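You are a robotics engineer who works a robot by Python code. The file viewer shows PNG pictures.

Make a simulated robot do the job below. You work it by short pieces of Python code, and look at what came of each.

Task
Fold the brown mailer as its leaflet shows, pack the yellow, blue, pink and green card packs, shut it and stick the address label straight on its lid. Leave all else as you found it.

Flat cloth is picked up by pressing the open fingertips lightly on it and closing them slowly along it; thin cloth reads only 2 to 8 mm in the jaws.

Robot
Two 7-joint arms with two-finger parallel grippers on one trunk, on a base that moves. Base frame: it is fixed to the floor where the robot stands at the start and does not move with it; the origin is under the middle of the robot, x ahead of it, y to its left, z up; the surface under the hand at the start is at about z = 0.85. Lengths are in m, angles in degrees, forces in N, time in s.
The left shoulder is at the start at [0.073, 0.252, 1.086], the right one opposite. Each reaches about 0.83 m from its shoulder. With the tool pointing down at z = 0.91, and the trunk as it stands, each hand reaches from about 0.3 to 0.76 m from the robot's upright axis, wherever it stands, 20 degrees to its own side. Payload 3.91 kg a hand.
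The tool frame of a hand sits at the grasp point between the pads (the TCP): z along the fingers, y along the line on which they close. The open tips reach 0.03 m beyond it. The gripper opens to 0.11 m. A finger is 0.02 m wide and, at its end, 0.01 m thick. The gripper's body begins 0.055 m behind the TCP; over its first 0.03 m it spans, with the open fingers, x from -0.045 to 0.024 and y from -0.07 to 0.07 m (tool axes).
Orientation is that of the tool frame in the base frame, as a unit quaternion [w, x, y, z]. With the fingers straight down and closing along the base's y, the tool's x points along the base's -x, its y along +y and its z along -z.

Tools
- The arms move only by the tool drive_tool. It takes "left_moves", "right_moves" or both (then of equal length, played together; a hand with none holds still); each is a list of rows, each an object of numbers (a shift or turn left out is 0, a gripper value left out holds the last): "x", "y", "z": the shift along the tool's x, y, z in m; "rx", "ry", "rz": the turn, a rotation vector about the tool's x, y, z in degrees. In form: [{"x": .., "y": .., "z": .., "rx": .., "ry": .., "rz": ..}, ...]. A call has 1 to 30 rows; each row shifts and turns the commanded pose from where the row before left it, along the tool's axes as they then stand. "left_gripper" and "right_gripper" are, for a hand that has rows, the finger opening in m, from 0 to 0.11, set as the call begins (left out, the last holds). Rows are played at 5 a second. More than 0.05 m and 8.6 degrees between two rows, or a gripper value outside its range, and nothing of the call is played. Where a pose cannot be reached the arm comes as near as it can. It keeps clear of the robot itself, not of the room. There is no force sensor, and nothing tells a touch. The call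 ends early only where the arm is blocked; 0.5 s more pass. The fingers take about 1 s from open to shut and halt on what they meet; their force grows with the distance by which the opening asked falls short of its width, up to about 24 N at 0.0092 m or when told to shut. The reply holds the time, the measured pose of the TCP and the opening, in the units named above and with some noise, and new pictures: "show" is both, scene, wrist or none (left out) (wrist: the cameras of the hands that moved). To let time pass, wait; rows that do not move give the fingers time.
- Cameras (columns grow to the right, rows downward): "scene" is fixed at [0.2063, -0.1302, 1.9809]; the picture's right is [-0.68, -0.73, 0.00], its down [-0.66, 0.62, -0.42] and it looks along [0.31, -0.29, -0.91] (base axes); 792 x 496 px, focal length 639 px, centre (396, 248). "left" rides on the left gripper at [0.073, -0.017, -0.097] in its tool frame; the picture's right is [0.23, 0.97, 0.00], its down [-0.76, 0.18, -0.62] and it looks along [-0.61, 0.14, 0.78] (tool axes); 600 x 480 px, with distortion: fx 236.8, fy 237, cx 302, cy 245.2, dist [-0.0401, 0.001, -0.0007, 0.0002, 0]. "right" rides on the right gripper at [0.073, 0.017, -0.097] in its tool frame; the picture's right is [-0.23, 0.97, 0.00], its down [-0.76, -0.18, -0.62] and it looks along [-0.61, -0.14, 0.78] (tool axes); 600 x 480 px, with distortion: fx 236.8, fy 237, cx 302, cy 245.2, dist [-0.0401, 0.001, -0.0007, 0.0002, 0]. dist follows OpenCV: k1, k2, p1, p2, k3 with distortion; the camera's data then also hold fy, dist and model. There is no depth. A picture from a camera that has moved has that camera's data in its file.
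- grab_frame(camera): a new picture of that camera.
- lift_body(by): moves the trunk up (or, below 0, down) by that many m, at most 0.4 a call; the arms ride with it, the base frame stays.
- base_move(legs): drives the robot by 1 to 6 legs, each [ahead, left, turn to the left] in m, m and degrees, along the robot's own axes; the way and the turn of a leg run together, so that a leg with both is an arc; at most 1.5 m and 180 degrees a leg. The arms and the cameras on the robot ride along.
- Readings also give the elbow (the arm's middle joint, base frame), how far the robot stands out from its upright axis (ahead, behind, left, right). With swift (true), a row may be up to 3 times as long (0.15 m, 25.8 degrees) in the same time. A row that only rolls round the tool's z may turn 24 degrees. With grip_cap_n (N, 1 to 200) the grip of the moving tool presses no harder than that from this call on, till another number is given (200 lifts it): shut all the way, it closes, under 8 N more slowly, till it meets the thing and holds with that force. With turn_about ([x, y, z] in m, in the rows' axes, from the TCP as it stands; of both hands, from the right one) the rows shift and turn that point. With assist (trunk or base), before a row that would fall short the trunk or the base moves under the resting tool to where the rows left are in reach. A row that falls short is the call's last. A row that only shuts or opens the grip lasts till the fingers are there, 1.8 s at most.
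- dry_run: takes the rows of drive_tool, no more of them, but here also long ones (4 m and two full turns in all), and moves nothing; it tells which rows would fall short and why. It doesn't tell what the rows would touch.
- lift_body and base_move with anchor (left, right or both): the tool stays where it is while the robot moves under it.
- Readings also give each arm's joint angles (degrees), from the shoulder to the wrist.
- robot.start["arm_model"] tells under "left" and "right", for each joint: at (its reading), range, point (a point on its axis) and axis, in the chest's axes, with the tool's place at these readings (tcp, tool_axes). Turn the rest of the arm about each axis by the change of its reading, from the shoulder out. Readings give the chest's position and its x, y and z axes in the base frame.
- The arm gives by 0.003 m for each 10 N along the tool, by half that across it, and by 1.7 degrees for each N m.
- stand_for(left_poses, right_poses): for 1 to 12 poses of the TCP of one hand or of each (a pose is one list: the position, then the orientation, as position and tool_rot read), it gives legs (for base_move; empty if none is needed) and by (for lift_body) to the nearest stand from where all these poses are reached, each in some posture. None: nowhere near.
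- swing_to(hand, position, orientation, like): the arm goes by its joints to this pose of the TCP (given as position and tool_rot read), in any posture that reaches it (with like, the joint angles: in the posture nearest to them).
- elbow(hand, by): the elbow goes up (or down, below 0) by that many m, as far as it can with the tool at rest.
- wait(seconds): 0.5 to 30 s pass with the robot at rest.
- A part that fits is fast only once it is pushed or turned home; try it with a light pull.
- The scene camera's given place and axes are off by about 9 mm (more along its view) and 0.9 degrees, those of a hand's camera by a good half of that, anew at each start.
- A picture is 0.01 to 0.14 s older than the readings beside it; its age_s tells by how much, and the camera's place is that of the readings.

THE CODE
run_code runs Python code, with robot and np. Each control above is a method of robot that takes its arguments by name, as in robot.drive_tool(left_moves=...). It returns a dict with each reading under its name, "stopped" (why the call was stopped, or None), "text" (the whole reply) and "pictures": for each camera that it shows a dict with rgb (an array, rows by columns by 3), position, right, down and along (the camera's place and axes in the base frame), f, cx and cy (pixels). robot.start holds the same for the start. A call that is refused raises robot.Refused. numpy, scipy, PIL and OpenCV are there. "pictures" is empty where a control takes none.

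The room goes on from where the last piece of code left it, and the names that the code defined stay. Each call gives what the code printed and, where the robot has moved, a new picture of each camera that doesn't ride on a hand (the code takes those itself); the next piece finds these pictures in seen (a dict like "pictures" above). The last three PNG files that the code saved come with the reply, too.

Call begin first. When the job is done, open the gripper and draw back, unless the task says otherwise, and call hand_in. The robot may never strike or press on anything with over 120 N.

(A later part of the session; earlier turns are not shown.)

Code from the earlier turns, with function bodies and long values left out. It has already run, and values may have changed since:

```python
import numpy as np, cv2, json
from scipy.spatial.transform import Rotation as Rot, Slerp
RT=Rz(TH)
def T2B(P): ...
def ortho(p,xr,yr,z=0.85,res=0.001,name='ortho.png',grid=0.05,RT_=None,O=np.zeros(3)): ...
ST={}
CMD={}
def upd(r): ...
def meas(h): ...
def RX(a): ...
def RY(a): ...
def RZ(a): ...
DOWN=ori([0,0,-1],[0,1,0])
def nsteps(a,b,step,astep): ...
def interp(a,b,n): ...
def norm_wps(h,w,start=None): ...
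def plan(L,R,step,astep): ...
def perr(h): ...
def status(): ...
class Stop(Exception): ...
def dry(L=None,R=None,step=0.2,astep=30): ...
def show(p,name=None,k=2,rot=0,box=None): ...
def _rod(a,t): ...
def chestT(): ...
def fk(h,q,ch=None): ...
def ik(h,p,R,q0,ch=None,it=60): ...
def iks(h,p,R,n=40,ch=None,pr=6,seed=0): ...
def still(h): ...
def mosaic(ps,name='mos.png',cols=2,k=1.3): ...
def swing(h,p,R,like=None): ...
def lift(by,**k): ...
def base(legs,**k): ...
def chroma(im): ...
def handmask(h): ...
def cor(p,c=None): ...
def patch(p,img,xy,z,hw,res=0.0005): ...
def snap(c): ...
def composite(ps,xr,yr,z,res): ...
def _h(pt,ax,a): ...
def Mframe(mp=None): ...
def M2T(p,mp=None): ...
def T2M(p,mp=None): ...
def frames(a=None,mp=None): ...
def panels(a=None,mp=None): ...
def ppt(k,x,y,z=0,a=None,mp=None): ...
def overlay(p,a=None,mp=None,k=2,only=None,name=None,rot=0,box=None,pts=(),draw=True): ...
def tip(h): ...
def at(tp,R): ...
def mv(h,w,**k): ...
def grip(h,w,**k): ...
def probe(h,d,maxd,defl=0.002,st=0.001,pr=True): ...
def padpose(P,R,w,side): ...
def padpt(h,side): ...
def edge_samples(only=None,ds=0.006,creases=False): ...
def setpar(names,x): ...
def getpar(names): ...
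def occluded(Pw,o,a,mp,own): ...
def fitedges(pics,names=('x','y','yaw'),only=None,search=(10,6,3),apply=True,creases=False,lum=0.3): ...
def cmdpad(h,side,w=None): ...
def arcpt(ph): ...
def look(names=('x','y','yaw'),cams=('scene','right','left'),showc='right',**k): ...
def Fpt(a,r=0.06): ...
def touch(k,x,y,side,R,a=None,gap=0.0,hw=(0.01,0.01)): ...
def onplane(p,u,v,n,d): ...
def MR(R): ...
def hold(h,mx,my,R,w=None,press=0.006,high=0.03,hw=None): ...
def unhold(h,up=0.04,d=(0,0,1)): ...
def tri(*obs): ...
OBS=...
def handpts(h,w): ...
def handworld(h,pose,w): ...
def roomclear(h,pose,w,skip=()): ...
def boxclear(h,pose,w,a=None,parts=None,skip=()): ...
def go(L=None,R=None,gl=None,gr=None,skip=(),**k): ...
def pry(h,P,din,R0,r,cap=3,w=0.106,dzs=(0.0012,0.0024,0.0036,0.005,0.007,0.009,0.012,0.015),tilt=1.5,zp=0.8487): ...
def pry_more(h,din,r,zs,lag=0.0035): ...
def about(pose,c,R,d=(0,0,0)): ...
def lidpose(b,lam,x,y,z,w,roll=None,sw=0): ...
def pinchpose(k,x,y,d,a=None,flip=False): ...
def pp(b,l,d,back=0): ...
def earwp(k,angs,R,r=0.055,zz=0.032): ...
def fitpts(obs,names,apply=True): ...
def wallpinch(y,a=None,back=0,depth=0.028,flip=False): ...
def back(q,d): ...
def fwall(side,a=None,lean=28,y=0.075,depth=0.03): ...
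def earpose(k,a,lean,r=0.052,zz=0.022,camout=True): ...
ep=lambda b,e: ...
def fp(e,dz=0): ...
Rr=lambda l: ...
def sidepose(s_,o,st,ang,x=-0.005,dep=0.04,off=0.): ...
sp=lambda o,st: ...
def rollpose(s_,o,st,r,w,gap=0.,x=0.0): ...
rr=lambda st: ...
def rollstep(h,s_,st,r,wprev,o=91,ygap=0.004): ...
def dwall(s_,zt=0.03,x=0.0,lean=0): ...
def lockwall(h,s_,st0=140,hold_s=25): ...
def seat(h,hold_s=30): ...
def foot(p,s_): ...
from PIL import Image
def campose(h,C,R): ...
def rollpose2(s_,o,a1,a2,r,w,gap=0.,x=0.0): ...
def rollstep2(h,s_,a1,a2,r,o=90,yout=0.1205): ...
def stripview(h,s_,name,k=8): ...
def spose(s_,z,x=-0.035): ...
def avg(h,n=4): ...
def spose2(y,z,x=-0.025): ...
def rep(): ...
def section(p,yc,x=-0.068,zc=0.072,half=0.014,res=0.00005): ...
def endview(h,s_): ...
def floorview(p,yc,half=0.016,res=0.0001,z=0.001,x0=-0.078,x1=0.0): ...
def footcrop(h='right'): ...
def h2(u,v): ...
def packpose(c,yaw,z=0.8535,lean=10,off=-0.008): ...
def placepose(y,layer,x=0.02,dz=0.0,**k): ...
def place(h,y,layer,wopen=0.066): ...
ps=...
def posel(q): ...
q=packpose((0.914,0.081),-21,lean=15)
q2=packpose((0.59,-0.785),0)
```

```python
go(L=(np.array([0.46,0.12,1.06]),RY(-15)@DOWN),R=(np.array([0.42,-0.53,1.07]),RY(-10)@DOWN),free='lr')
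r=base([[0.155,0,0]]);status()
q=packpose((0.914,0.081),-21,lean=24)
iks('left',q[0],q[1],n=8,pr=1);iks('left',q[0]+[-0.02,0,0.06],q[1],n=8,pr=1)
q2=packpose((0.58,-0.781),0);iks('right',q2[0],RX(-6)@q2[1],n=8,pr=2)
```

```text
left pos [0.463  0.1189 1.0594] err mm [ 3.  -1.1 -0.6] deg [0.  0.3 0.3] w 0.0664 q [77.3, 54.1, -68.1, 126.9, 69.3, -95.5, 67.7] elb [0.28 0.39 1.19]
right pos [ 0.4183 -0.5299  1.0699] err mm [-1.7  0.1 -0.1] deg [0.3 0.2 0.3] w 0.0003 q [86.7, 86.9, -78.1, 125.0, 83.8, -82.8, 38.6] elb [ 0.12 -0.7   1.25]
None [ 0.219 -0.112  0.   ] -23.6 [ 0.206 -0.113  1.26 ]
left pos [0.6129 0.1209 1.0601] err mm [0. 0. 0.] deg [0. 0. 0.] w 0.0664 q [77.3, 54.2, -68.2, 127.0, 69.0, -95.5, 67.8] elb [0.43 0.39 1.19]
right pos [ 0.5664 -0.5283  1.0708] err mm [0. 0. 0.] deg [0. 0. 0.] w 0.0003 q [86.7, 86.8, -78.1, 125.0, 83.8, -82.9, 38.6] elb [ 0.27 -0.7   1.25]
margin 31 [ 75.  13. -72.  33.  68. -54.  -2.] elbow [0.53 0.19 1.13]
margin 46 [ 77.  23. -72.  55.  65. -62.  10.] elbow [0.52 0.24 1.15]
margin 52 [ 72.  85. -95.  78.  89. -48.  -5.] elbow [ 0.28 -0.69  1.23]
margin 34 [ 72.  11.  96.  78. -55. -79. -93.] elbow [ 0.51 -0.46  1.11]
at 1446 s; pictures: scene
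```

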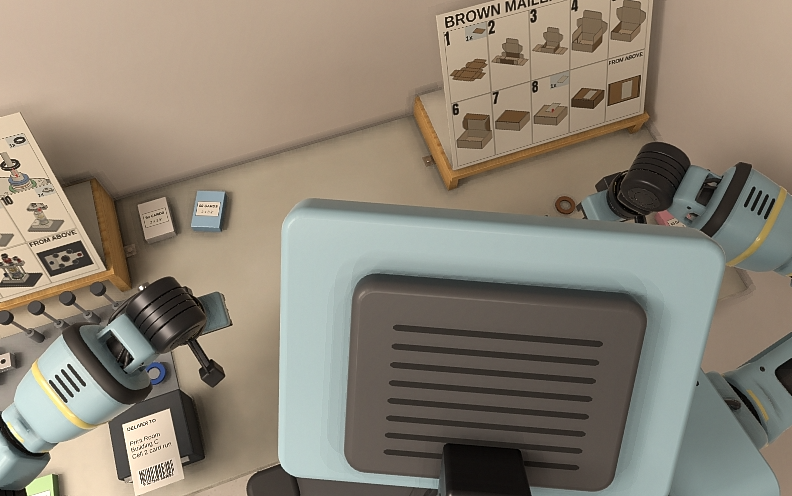

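```python
qb=packpose((0.914,0.081),-21,lean=24)
print(roomclear('left',qb,0.072,('blue',)))
mv('left',(qb[0]+[-0.03,0.0,0.10],qb[1]),quiet=True,free='l',gl=0.072)
mv('left',(qb[0]+[-0.01,0.0,0.05],qb[1]),quiet=True,free='l',fix=True)
p=snap('left');overlay(p,name='l5.png',draw=False);ortho(p,(0.82,1.0),(-0.02,0.25),z=0.869,res=0.0004,grid=0.02);status()
```

```text
(0.0107, 'white', np.str_('finger'))
left pos [0.8846 0.0893 0.9346] err mm [-0.6  1.1 -0.4] deg [-0.1 -0.2  0.2] w 0.0725 q [76.0, 20.7, -70.0, 50.7, 63.7, -61.5, 7.1] elb [0.53 0.23 1.14]
right pos [ 0.5683 -0.5281  1.0686] err mm [ 2.   0.2 -2.2] deg [0. 0. 0.] w 0.0003 q [86.8, 86.9, -78.0, 125.1, 83.8, -82.9, 38.6] elb [ 0.28 -0.69  1.25]
at 1449 s; pictures: scene, l5.png, ortho.png
```

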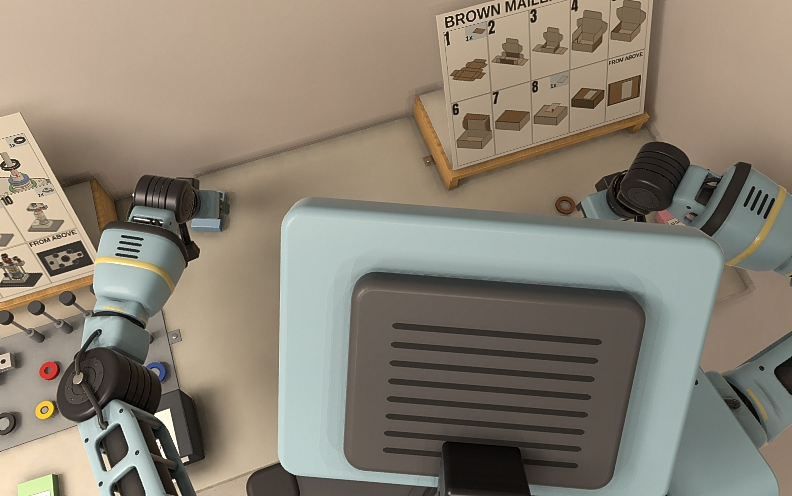

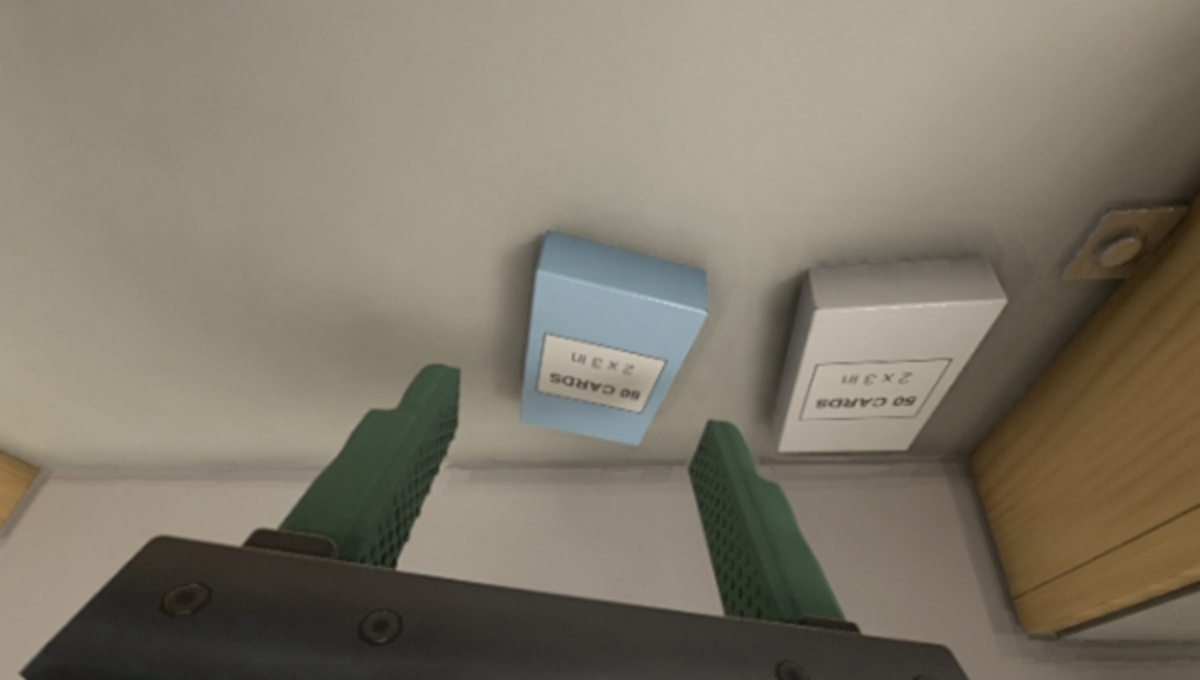

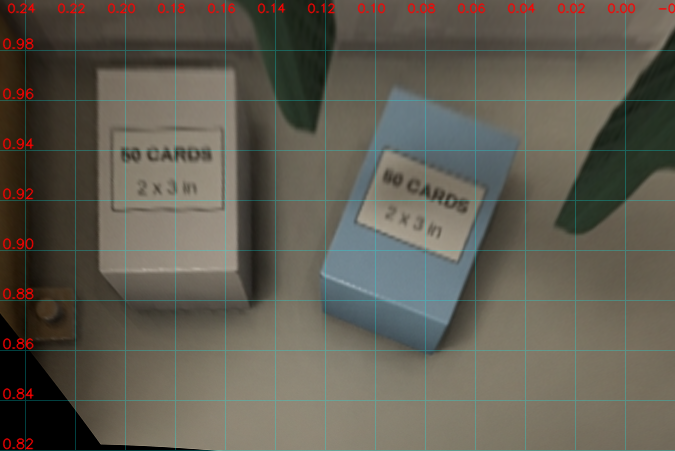

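```python
qb=packpose((0.915,0.0815),-21.3,lean=24,off=-0.004)
mv('left',(qb[0]+[-0.003,0,0.022],qb[1]),quiet=True,free='l',fix=True,step=0.015,gl=0.068,skip=('blue',))
mv('left',qb,quiet=True,free='l',fix=True,step=0.008,skip=('blue',))
grip('left',0.0,grip_cap_n=14);print(ST['left_width'],perr('left')[0]*1000)
mv('left',(qb[0]+[0,0,0.02],qb[1]),quiet=True,step=0.006,skip=('blue',))
del OBS['blue']
mv('left',(qb[0]+[-0.06,0,0.10],qb[1]),quiet=True,step=0.025);print(ST['left_width'])
mv('left',(np.array([0.60,0.10,1.03]),MR(RY(-24)@DOWN)),quiet=True,step=0.035,free='l');print(ST['left_width'])
p=snap('left');overlay(p,name='l5.png',draw=False)
q=placepose(-0.04,0,lean=24,off=-0.004);print(boxclear('left',q,0.066));iks('left',q[0],q[1],n=3,pr=1);iks('left',np.array([0.49,-0.05,1.025]),q[1],n=3,pr=1)
```

```text
0.0545 [ 0.3967238  -0.26819457 -0.77373016]
0.0546
0.0546
{'body': (0.005, 'R2'), 'finger': (0.004, 'base'), 'wrist': (0.039, 'F'), 'cam': (0.023, 'F')}
margin 12 [ 60. -11. -92.  89.  28. -98.  98.] elbow [0.48 0.05 1.06]
margin 1 [  76.   20.  -86.  140.   51. -114.  112.] elbow [0.53 0.23 1.14]
at 1460 s; pictures: scene, l5.png
```

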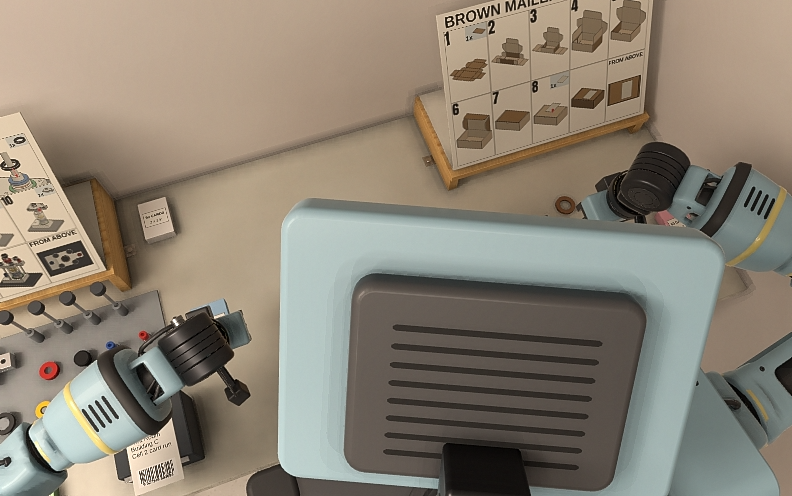

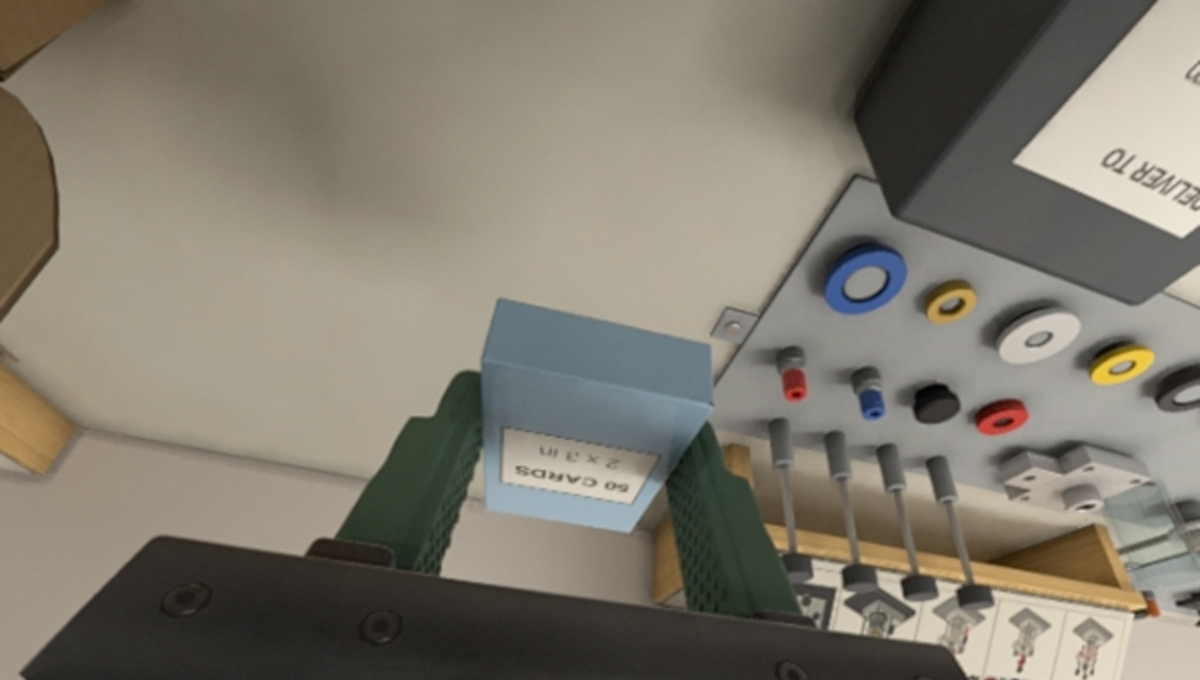

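```python
Rp=RX(-8)@RY(-10)@DOWN
mv('right',(np.array([0.565,-0.70,1.0]),Rp),quiet=True,free='r',gr=0.07);status()
p1=avg('right',2)
mv('right',(np.array([0.565,-0.75,0.95]),Rp),quiet=True,free='r');status()
p=avg('right',2);overlay(p,name='r5.png',draw=False)
a=ortho(p,(0.50,0.68),(-0.88,-0.70),z=0.869,res=0.0004,grid=0.02);b=ortho(p,(0.50,0.68),(-0.88,-0.70),z=0.8506,res=0.0004,grid=0.02);c=ortho(p1,(0.50,0.68),(-0.88,-0.70),z=0.869,res=0.0004,grid=0.02)
Image.fromarray(np.hstack([a,b,c])).save('ortho.png')
```

```text
left pos [0.6024 0.1036 1.0309] err mm [2.4 3.6 0.9] deg [ 0.   0.1 -0.6] w 0.0546 q [71.0, 53.7, -70.3, 133.7, 53.3, -93.1, 75.2] elb [0.43 0.39 1.16]
right pos [ 0.5671 -0.6999  0.9974] err mm [ 2.1  0.1 -2.6] deg [0.1 0.1 0.2] w 0.0698 q [76.6, 94.2, -82.4, 104.2, 77.9, -67.8, 12.7] elb [ 0.24 -0.7   1.26]
left pos [0.6036 0.1053 1.0313] err mm [3.6 5.3 1.3] deg [ 0.   0.1 -0.6] w 0.0546 q [71.0, 53.7, -70.3, 133.7, 53.3, -93.1, 75.2] elb [0.43 0.39 1.16]
right pos [ 0.5639 -0.7497  0.954 ] err mm [-1.1  0.3  4. ] deg [ 0.1 -0.  -0. ] w 0.0698 q [72.4, 92.4, -85.6, 93.2, 80.6, -58.9, 4.6] elb [ 0.24 -0.7   1.25]
at 1462 s; pictures: scene, r5.png, ortho.png
```

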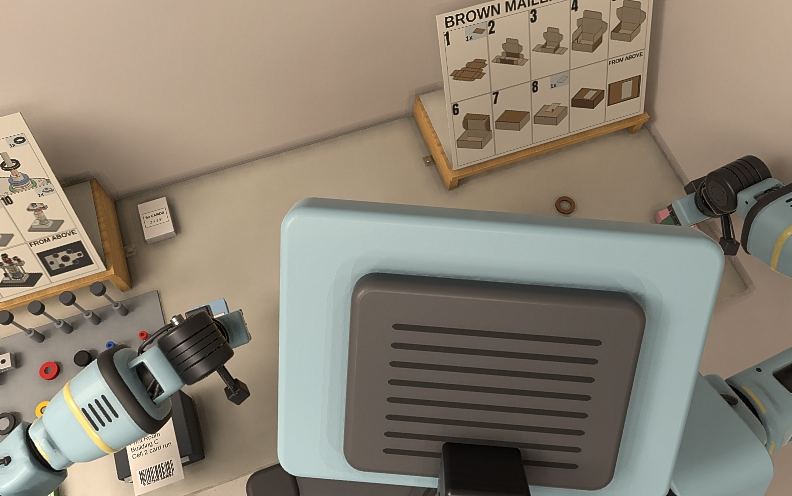

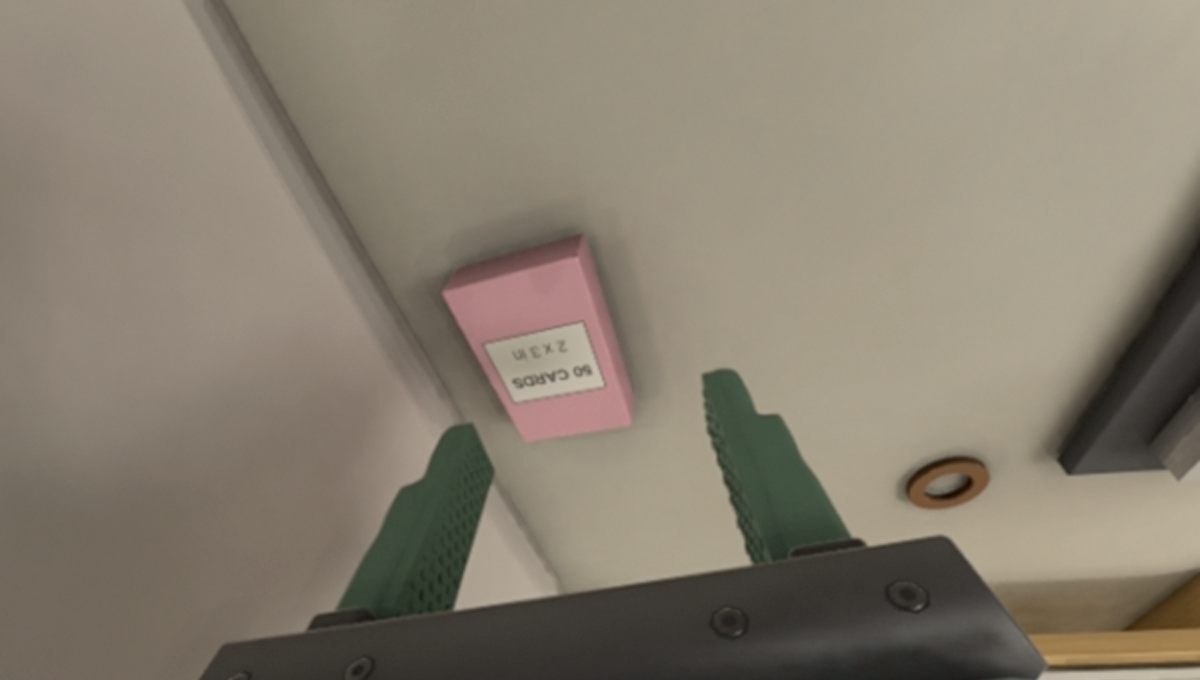

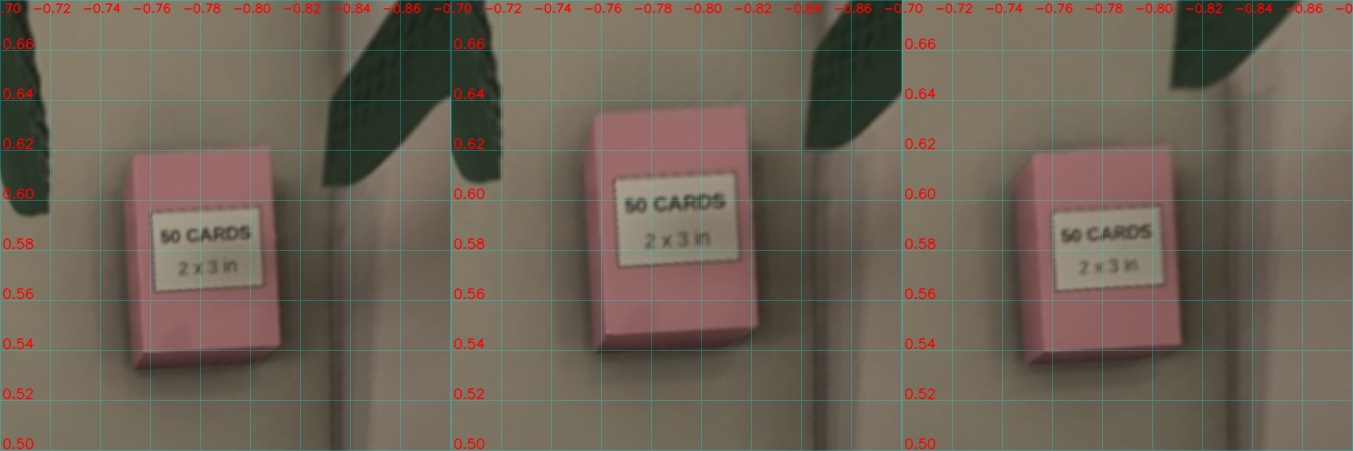

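```python
qp=packpose((0.580,-0.7685),3.2,z=0.8555)
tp=qp[0]+qp[1][:,2]*0.03;qp=at(tp,RX(-3)@qp[1])
print(roomclear('right',qp,0.09))
mv('right',(qp[0]+[0,0.003,0.05],qp[1]),quiet=True,free='r',fix=True,gr=0.09)
mv('right',(qp[0]+[0,0,0.022],qp[1]),quiet=True,free='r',fix=True,step=0.015)
p=snap('right');overlay(p,name='r4.png',draw=False);status()
mv('right',qp,quiet=True,free='r',fix=True,step=0.008)
grip('right',0.0,grip_cap_n=14);print(ST['right_width'],perr('right')[0]*1000)
mv('right',(qp[0]+[0,0.005,0.02],qp[1]),quiet=True,step=0.006)
mv('right',(qp[0]+[-0.01,0.06,0.09],qp[1]),quiet=True,step=0.025);print(ST['right_width'])
p=snap('right');overlay(p,name='r5.png',draw=False)
```

```text
(0.0133, 'rightwall', np.str_('body'))
left pos [0.6037 0.105  1.0312] err mm [3.7 5.  1.2] deg [-0.1  0.1 -0.6] w 0.0546 q [71.0, 53.7, -70.3, 133.7, 53.3, -93.1, 75.2] elb [0.43 0.39 1.16]
right pos [ 0.566  -0.7692  0.9079] err mm [-0.8 -1.5 -0.9] deg [0.2 0.2 0.2] w 0.0897 q [68.4, 87.7, -88.0, 80.8, 92.6, -52.4, -10.8] elb [ 0.26 -0.7   1.24]
0.0552 [-0.96323476 -0.6880043   0.74455573]
0.009
at 1472 s; pictures: scene, r4.png, r5.png
```

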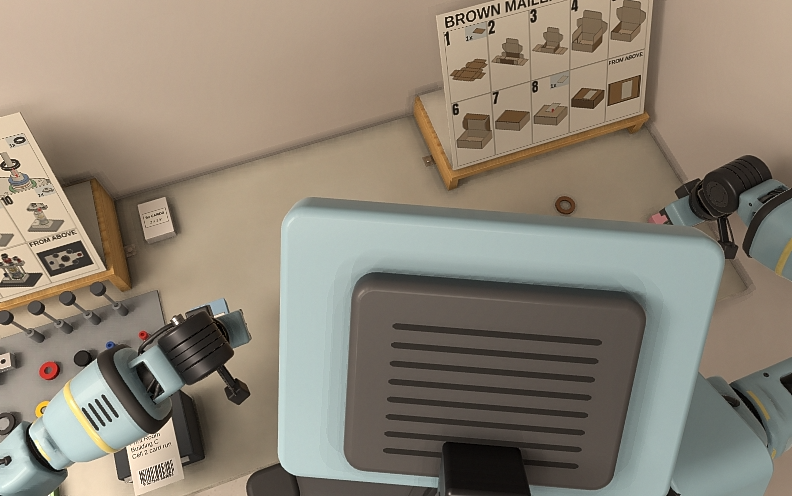

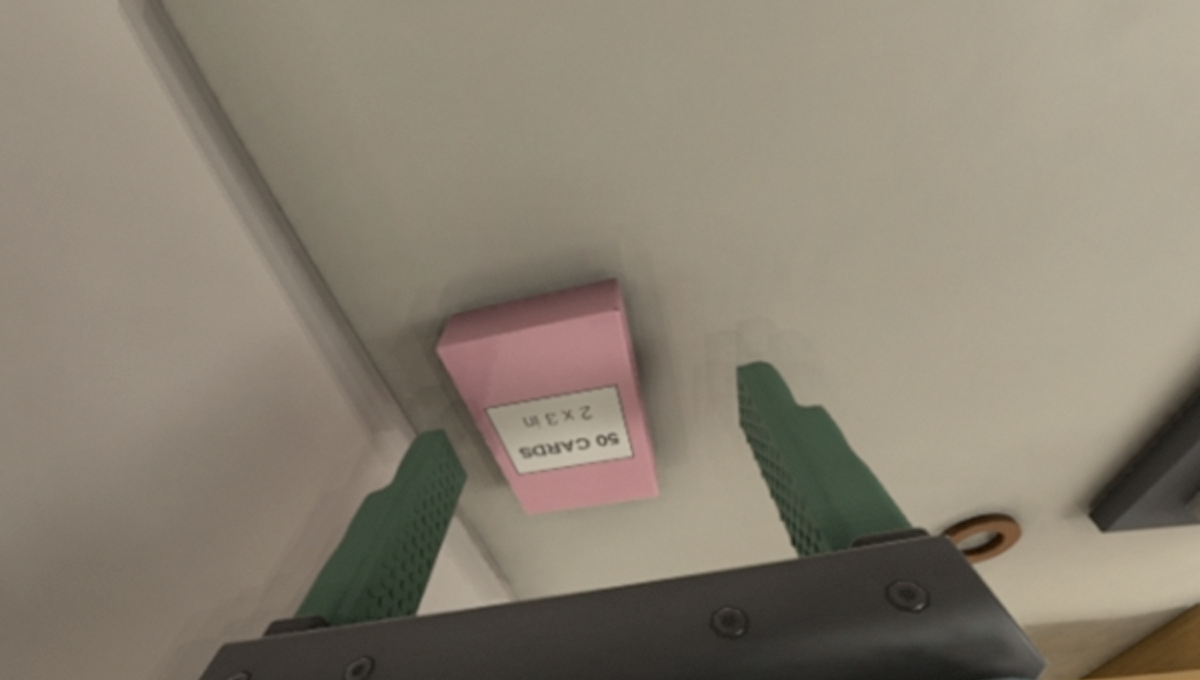

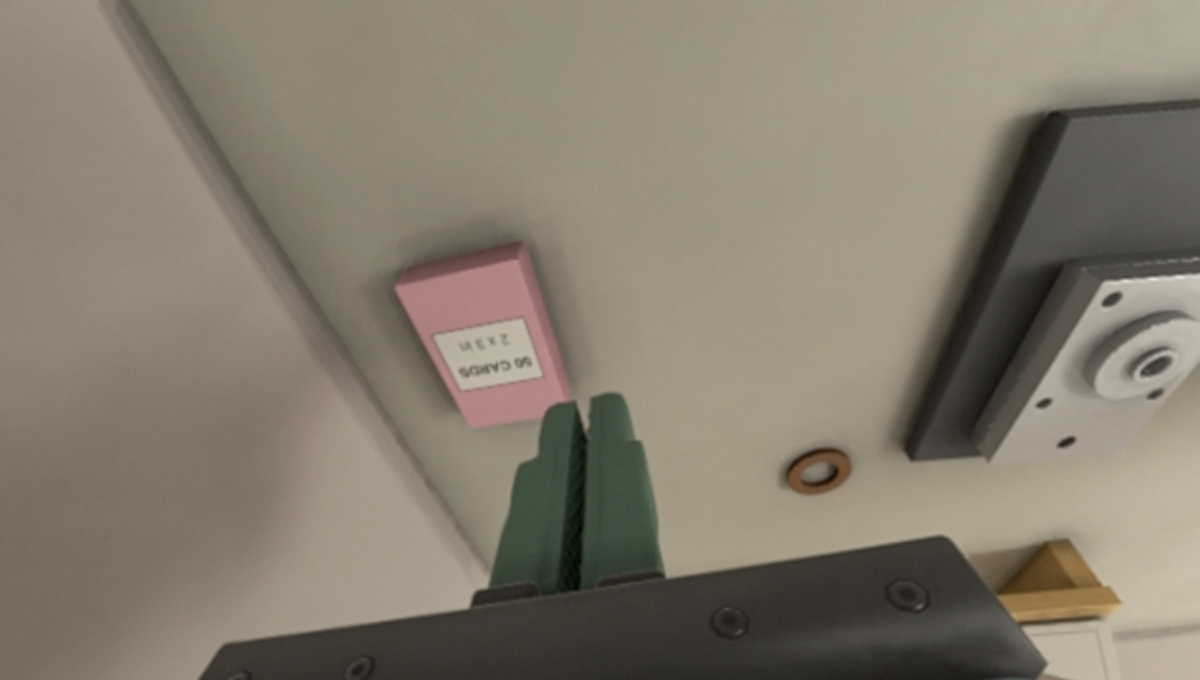

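```python
p=avg('right',2);ortho(p,(0.50,0.68),(-0.88,-0.70),z=0.869,res=0.0003,grid=0.02);print(ST['right_width'],ST['left_width'])
```

```text
0.009 0.0546
at 1472 s; pictures: ortho.png
```

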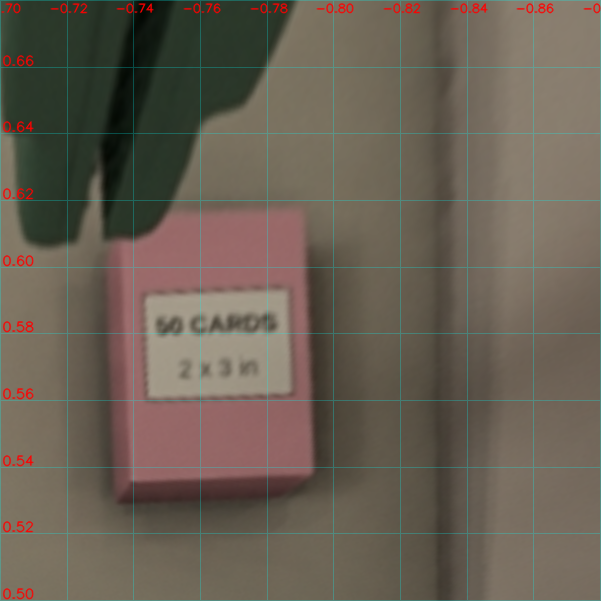

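```python
grip('right',0.072,grip_cap_n=200)
qp=packpose((0.5765,-0.764),2.3,z=0.853,off=-0.003)
print(roomclear('right',qp,0.072))
mv('right',(qp[0]+[0,0.002,0.05],qp[1]),quiet=True,free='r',fix=True)
mv('right',(qp[0]+[0,0,0.022],qp[1]),quiet=True,free='r',fix=True,step=0.015)
mv('right',qp,quiet=True,free='r',fix=True,step=0.008)
grip('right',0.0);upd(robot.wait(seconds=1));print(ST['right_width'],perr('right')[0]*1000)
mv('right',(qp[0]+[0,0.002,0.006],qp[1]),quiet=True,step=0.003);upd(robot.wait(seconds=1));print(ST['right_width'])
p=snap('right');overlay(p,name='r4.png',draw=False)
assert ST['right_width']>0.05
mv('right',(qp[0]+[-0.01,0.06,0.09],qp[1]),quiet=True,step=0.015);print(ST['right_width'])
p=snap('right');overlay(p,name='r5.png',draw=False)
```

```text
(0.014, 'rightwall', np.str_('body'))
0.0541 [ 1.05095311  0.13622718 -1.48071437]
0.0541
0.0541
at 1484 s; pictures: scene, r4.png, r5.png
```

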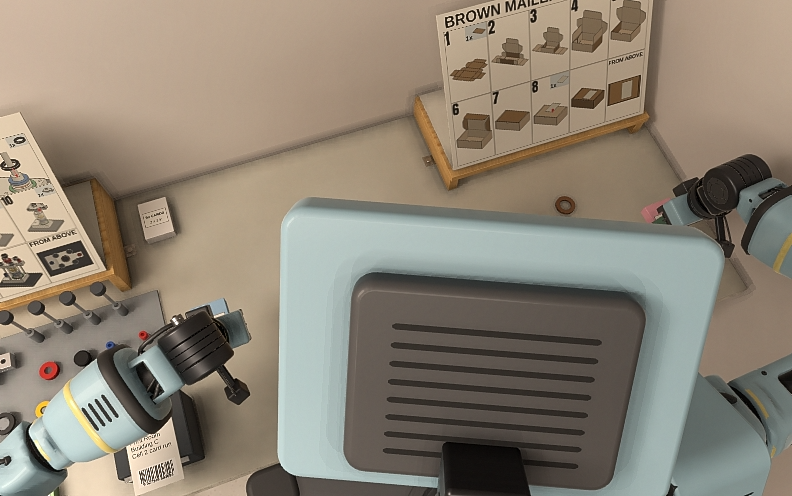

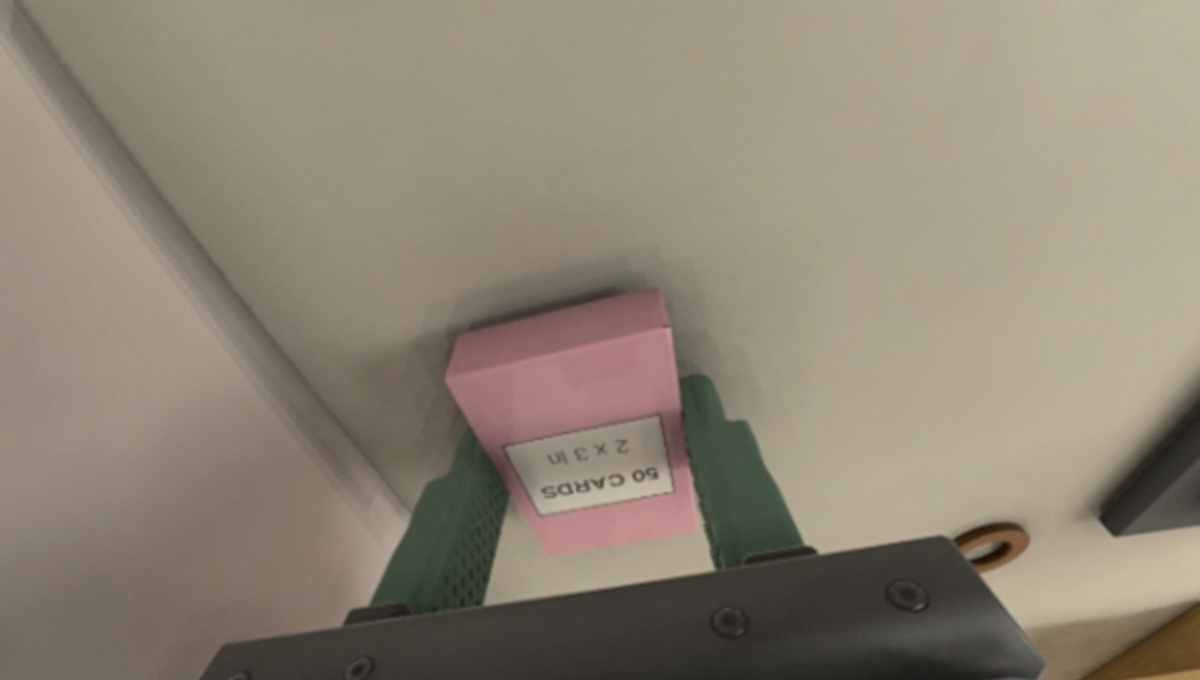

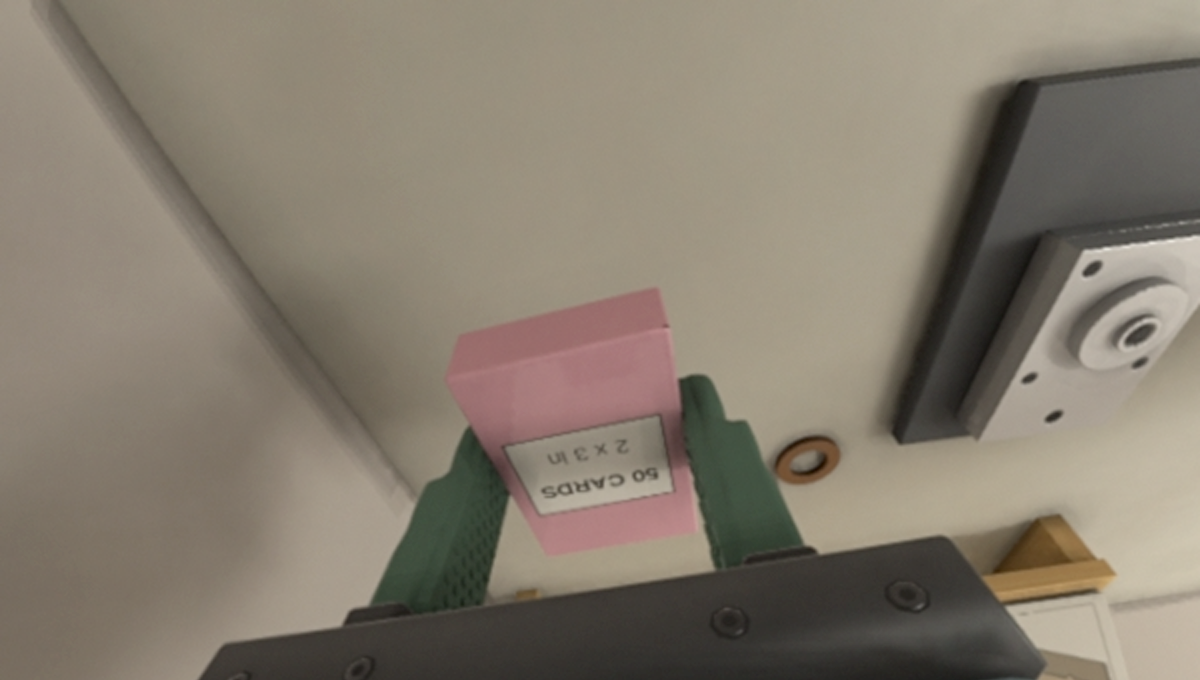

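```python
grip('left',0.0,grip_cap_n=200);print(ST['left_width'])
go(L=(np.array([0.66,0.10,1.03]),MR(RY(-24)@DOWN)),R=(np.array([0.65,-0.58,1.03]),MR(RY(-10)@DOWN)),free='lr',step=0.025)
r=base([[-0.155,0,0]]);status()
ps=look(names=('x','y','yaw'),cams=('scene','left','right'),showc=[],only=['F','B','L','R','lid','T','DL','DR'],search=(8,5,3))
def place(h,y,layer,wopen=0.066,**k):
    q=placepose(y,layer,**k);print(boxclear(h,q,wopen))
    hi=np.array([q[0][0]-0.02,q[0][1],1.025])
    mv(h,(hi,q[1]),quiet=True,free=h[0],step=0.025)
    mv(h,(q[0]+[-0.004,0,0.03],q[1]),quiet=True,free=h[0],fix=True,step=0.02)
    mv(h,(q[0]+[0,0,0.008],q[1]),quiet=True,free=h[0],fix=True,step=0.01)
    e0=perr(h)[0][2]
    for i in range(8):
        mv(h,(CMD[h][0]-[0,0,0.002],None),quiet=True,check=False)
        if perr(h)[0][2]>0.0027: break
    print('down: dz %.1f'%((meas(h)[0][2]-q[0][2])*1000),(perr(h)[0]*1000).round(1),ST[h+'_width'])
    mv(h,(CMD[h][0]+[0,0,0.002],None),quiet=True,check=False)
    grip(h,wopen,grip_cap_n=200)
    mv(h,(CMD[h][0]+[0,0,0.03],None),quiet=True,step=0.012)
    mv(h,(hi,None),quiet=True,step=0.03)
place('left',0.038,1,lean=24,off=-0.004)
ps=look(names=('x','y','yaw'),cams=('scene','left'),showc=['left'],only=['F','B','L','R','lid','T','DL','DR'],search=(5,3))
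```

```text
0.0541
left pos [0.6584 0.0988 1.0283] err mm [-1.6 -1.2 -1.7] deg [-0.1  0.2 -0.1] w 0.0541 q [72.7, 48.8, -69.6, 122.5, 53.6, -91.1, 69.2] elb [0.45 0.37 1.16]
right pos [ 0.6483 -0.5777  1.0314] err mm [-1.7  2.3  1.4] deg [-0.   0.3  0.4] w 0.0541 q [80.1, 77.8, -74.9, 103.5, 81.8, -79.2, 23.4] elb [ 0.33 -0.68  1.23]
None [ 0.058 -0.117  0.   ] -24.1 [ 0.048 -0.114  1.259]
left pos [0.5    0.0979 1.0279] err mm [0. 0. 0.] deg [0. 0. 0.] w 0.0541 q [72.6, 48.8, -69.6, 122.5, 53.5, -91.0, 69.2] elb [0.29 0.37 1.16]
right pos [ 0.4879 -0.5798  1.0307] err mm [0. 0. 0.] deg [0. 0. 0.] w 0.0541 q [80.0, 77.8, -74.9, 103.4, 81.8, -79.1, 23.4] elb [ 0.17 -0.69  1.23]
fit {'x': 0.5286, 'y': -0.2154, 'yaw': 1.9763} n 239 med 0.49
{'body': (0.023, 'L2'), 'finger': (0.021, 'L2'), 'wrist': (0.057, 'F'), 'cam': (0.035, 'F')}
down: dz 6.2 [ 0.3 -1.4  4.2] 0.0541
fit {'x': 0.5277, 'y': -0.2156, 'yaw': 2.2275} n 205 med 0.50
at 1500 s; pictures: scene, left.png
```

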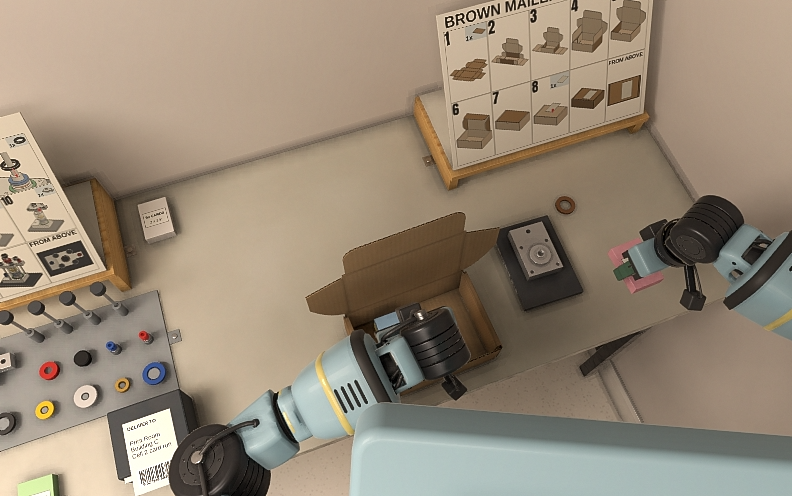

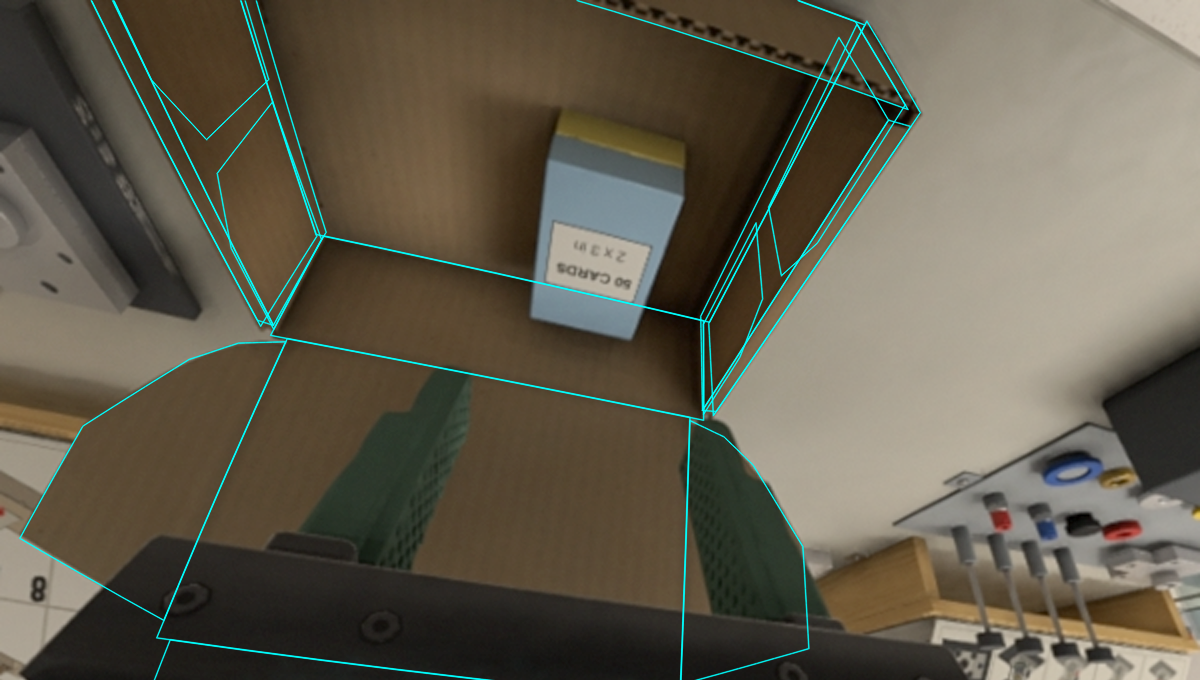

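```python
mv('left',(np.array([0.48,0.20,1.03]),RY(-10)@DOWN),quiet=True,free='l')
mv('left',(np.array([0.47,0.46,1.02]),RY(-10)@DOWN),quiet=True,free='l')
place('right',-0.045,0,off=-0.003,wopen=0.064)
ps=look(names=('x','y','yaw'),cams=('scene','right'),showc=['right'],only=['F','B','L','R','lid','T','DL','DR'],search=(5,3))
qg=packpose((0.4815,0.460),-2.5,off=-0.003)
mv('left',(qg[0]+[0,0,0.05],qg[1]),gl=0.072,quiet=True,free='l',fix=True)
p=snap('left');ortho(p,(0.40,0.58),(0.36,0.56),z=0.870,res=0.0004,grid=0.02);
```

```text
{'body': (0.015, 'R1'), 'finger': (0.004, 'base'), 'wrist': (0.044, 'lid'), 'cam': (0.03, 'F')}
down: dz -2.5 [1.8 1.4 3.5] 0.0541
fit {'x': 0.528, 'y': -0.215, 'yaw': 2.1054} n 213 med 0.44
at 1521 s; pictures: scene, right.png, ortho.png
```

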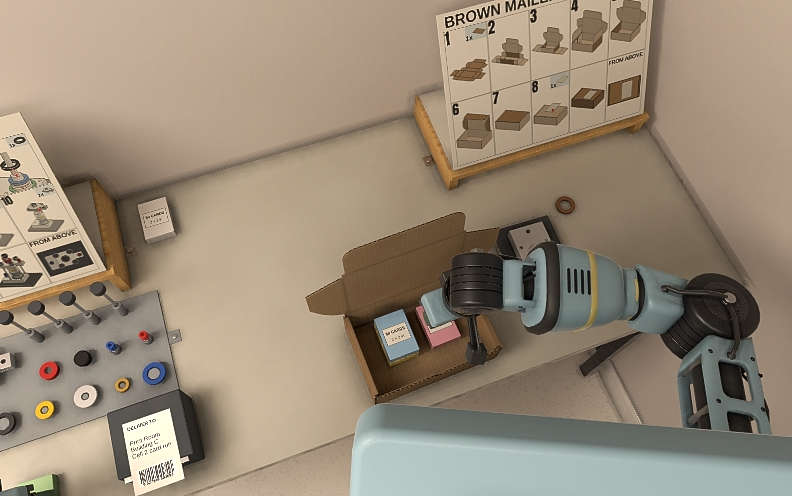

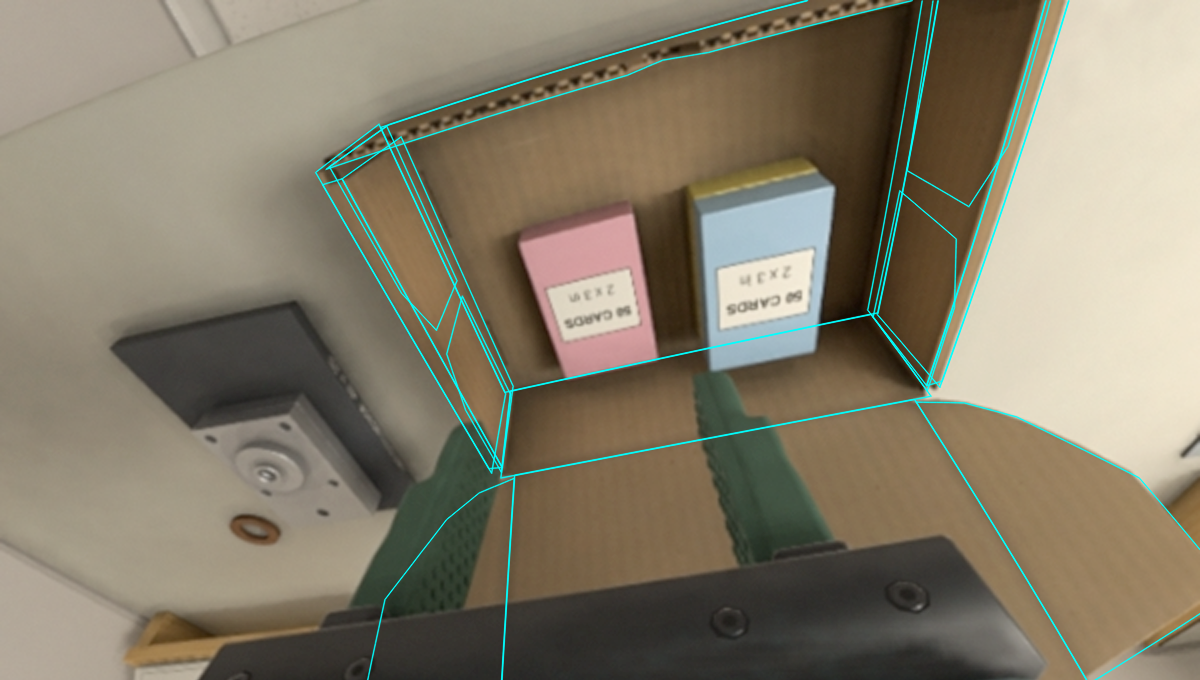

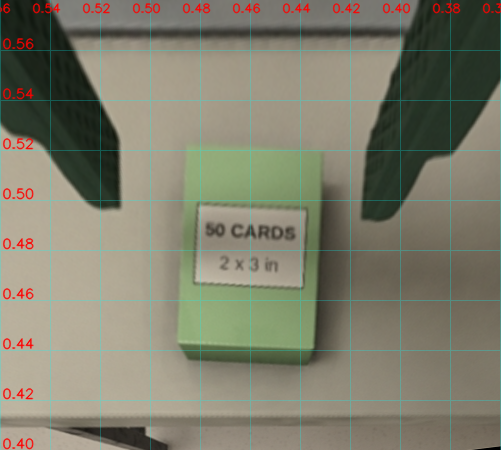

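```python
mv('right',(np.array([0.47,-0.50,1.05]),MR(DOWN)),quiet=True,free='r')
qg=packpose((0.4815,0.4595),-2.5,off=-0.003)
mv('left',(qg[0]+[0,0,0.022],qg[1]),quiet=True,free='l',fix=True,step=0.015)
mv('left',qg,quiet=True,free='l',fix=True,step=0.008)
grip('left',0.0);upd(robot.wait(seconds=1));print(ST['left_width'],perr('left')[0]*1000)
mv('left',(qg[0]+[0,0,0.006],qg[1]),quiet=True,step=0.003);upd(robot.wait(seconds=1));print(ST['left_width'])
assert ST['left_width']>0.05
mv('left',(qg[0]+[0.02,0,0.14],qg[1]),quiet=True,step=0.02);print(ST['left_width'])
mv('left',(np.array([0.50,0.05,1.025]),MR(RY(-10)@DOWN)),quiet=True,free='l',step=0.03);print(ST['left_width'])
PH=0.020
place('left',-0.044,1,off=-0.003,wopen=0.064)
ps=look(names=('x','y','yaw'),cams=('scene','left'),showc=['left'],only=['F','B','L','R','lid','T','DL','DR'],search=(5,3))
```

```text
0.0541 [ 0.04040595 -1.61682827  0.31928563]
0.0541
0.0541
0.0541
{'body': (0.034, 'R1'), 'finger': (0.016, 'R2'), 'wrist': (0.046, 'T'), 'cam': (0.05, 'F')}
DRY: left hand would fall short: row 1, 2, 3 (row 1: the arm would meet the robot's body; short by 0.004 m and 0.0 degrees; the last pose is in reach with the trunk moved by -0.05 m; with assist the robot looks for a place from which the rows are in reach) of 3
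Traceback (most recent call last):
  File "code158", line 10, in place
    mv(h,(q[0]+[0,0,0.008],q[1]),quiet=True,free=h[0],fix=True,step=0.01)
    ~~^^^^^^^^^^^^^^^^^^^^^^^^^^^^^^^^^^^^^^^^^^^^^^^^^^^^^^^^^^^^^^^^^^^
  File "code20", line 3, in mv
    def mv(h,w,**k): return go(**{('L' if h=='left' else 'R'):w},**k)
                            ~~^^^^^^^^^^^^^^^^^^^^^^^^^^^^^^^^^^^^^^^
  File "code48", line 54, in go
    return _go1(L,R,gl,gr,**k)
  File "code10", line 16, in go
    print('DRY:',t,'of',len(idx)-1); raise Stop('dry run')
                                     ^^^^^^^^^^^^^^^^^^^^^
Stop: dry run
at 1541 s; pictures: scene
```

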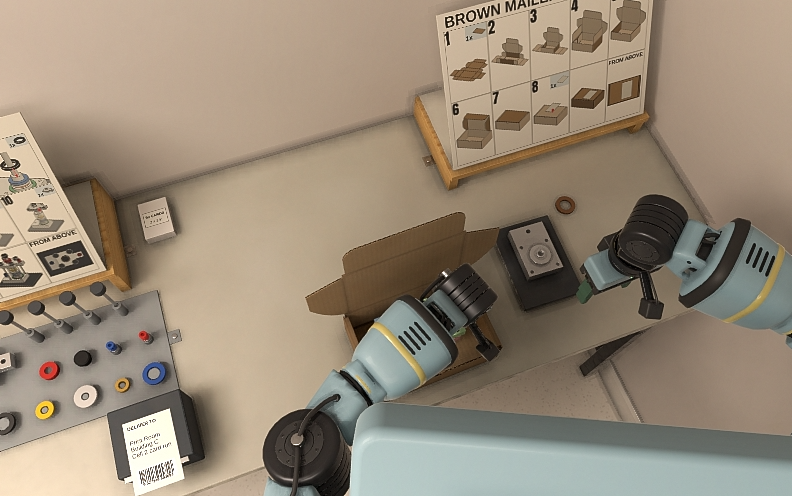

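```python
status()
lift(-0.06,anchor='left')
q=placepose(-0.044,1,off=-0.003);h='left'
mv(h,(q[0]+[0,0,0.009],q[1]),quiet=True,free='l',fix=True,step=0.01)
for i in range(8):
    mv(h,(CMD[h][0]-[0,0,0.002],None),quiet=True)
    if perr(h)[0][2]>0.0027: break
print('down: dz %.1f'%((meas(h)[0][2]-q[0][2])*1000),(perr(h)[0]*1000).round(1),ST[h+'_width'])
mv(h,(CMD[h][0]+[0,0,0.002],None),quiet=True,check=False)
grip(h,0.064)
mv(h,(CMD[h][0]+[0,0,0.03],None),quiet=True,step=0.012)
mv(h,(np.array([0.515,-0.25,1.025]),None),quiet=True,step=0.03)
mv(h,(np.array([0.50,-0.19,1.03]),None),quiet=True,step=0.03)
ps=look(names=('x','y','yaw'),cams=('scene','left'),showc=['left'],only=['F','B','L','R','lid','T','DL','DR'],search=(5,3))
```

```text
left pos [ 0.5365 -0.2595  0.9377] err mm [0. 0. 0.] deg [0. 0. 0.] w 0.0541 q [79.3, -17.5, -85.3, 49.8, 60.1, -82.7, 69.9] elb [0.36 0.01 1.16]
right pos [ 0.4709 -0.499   1.0501] err mm [0.9 1.  0.1] deg [-0.4  0.1 -0.1] w 0.0643 q [83.7, 68.8, -74.6, 108.0, 85.3, -93.5, 36.4] elb [ 0.21 -0.66  1.23]
None [-0.448, 0.066] [ 0.089 -0.114  1.197] [0.36 0.   0.93] [0.512, 0.28, 0.318, 0.634]
left pos [ 0.5371 -0.2597  0.9396] err mm [0. 0. 0.] deg [0. 0. 0.] w 0.0541 q [94.7, -13.4, -80.7, 67.0, 60.6, -93.7, 79.1] elb [0.42 0.03 1.11]
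right pos [ 0.472  -0.5004  0.9924] err mm [0. 0. 0.] deg [0. 0. 0.] w 0.0643 q [68.7, 69.8, -41.5, 116.7, 81.4, -103.2, 38.1] elb [ 0.22 -0.67  1.12]
down: dz 2.1 [1.8 0.  3.1] 0.0541
fit {'x': 0.527, 'y': -0.2152, 'yaw': 2.259} n 176 med 0.56
at 1551 s; pictures: scene, left.png
```

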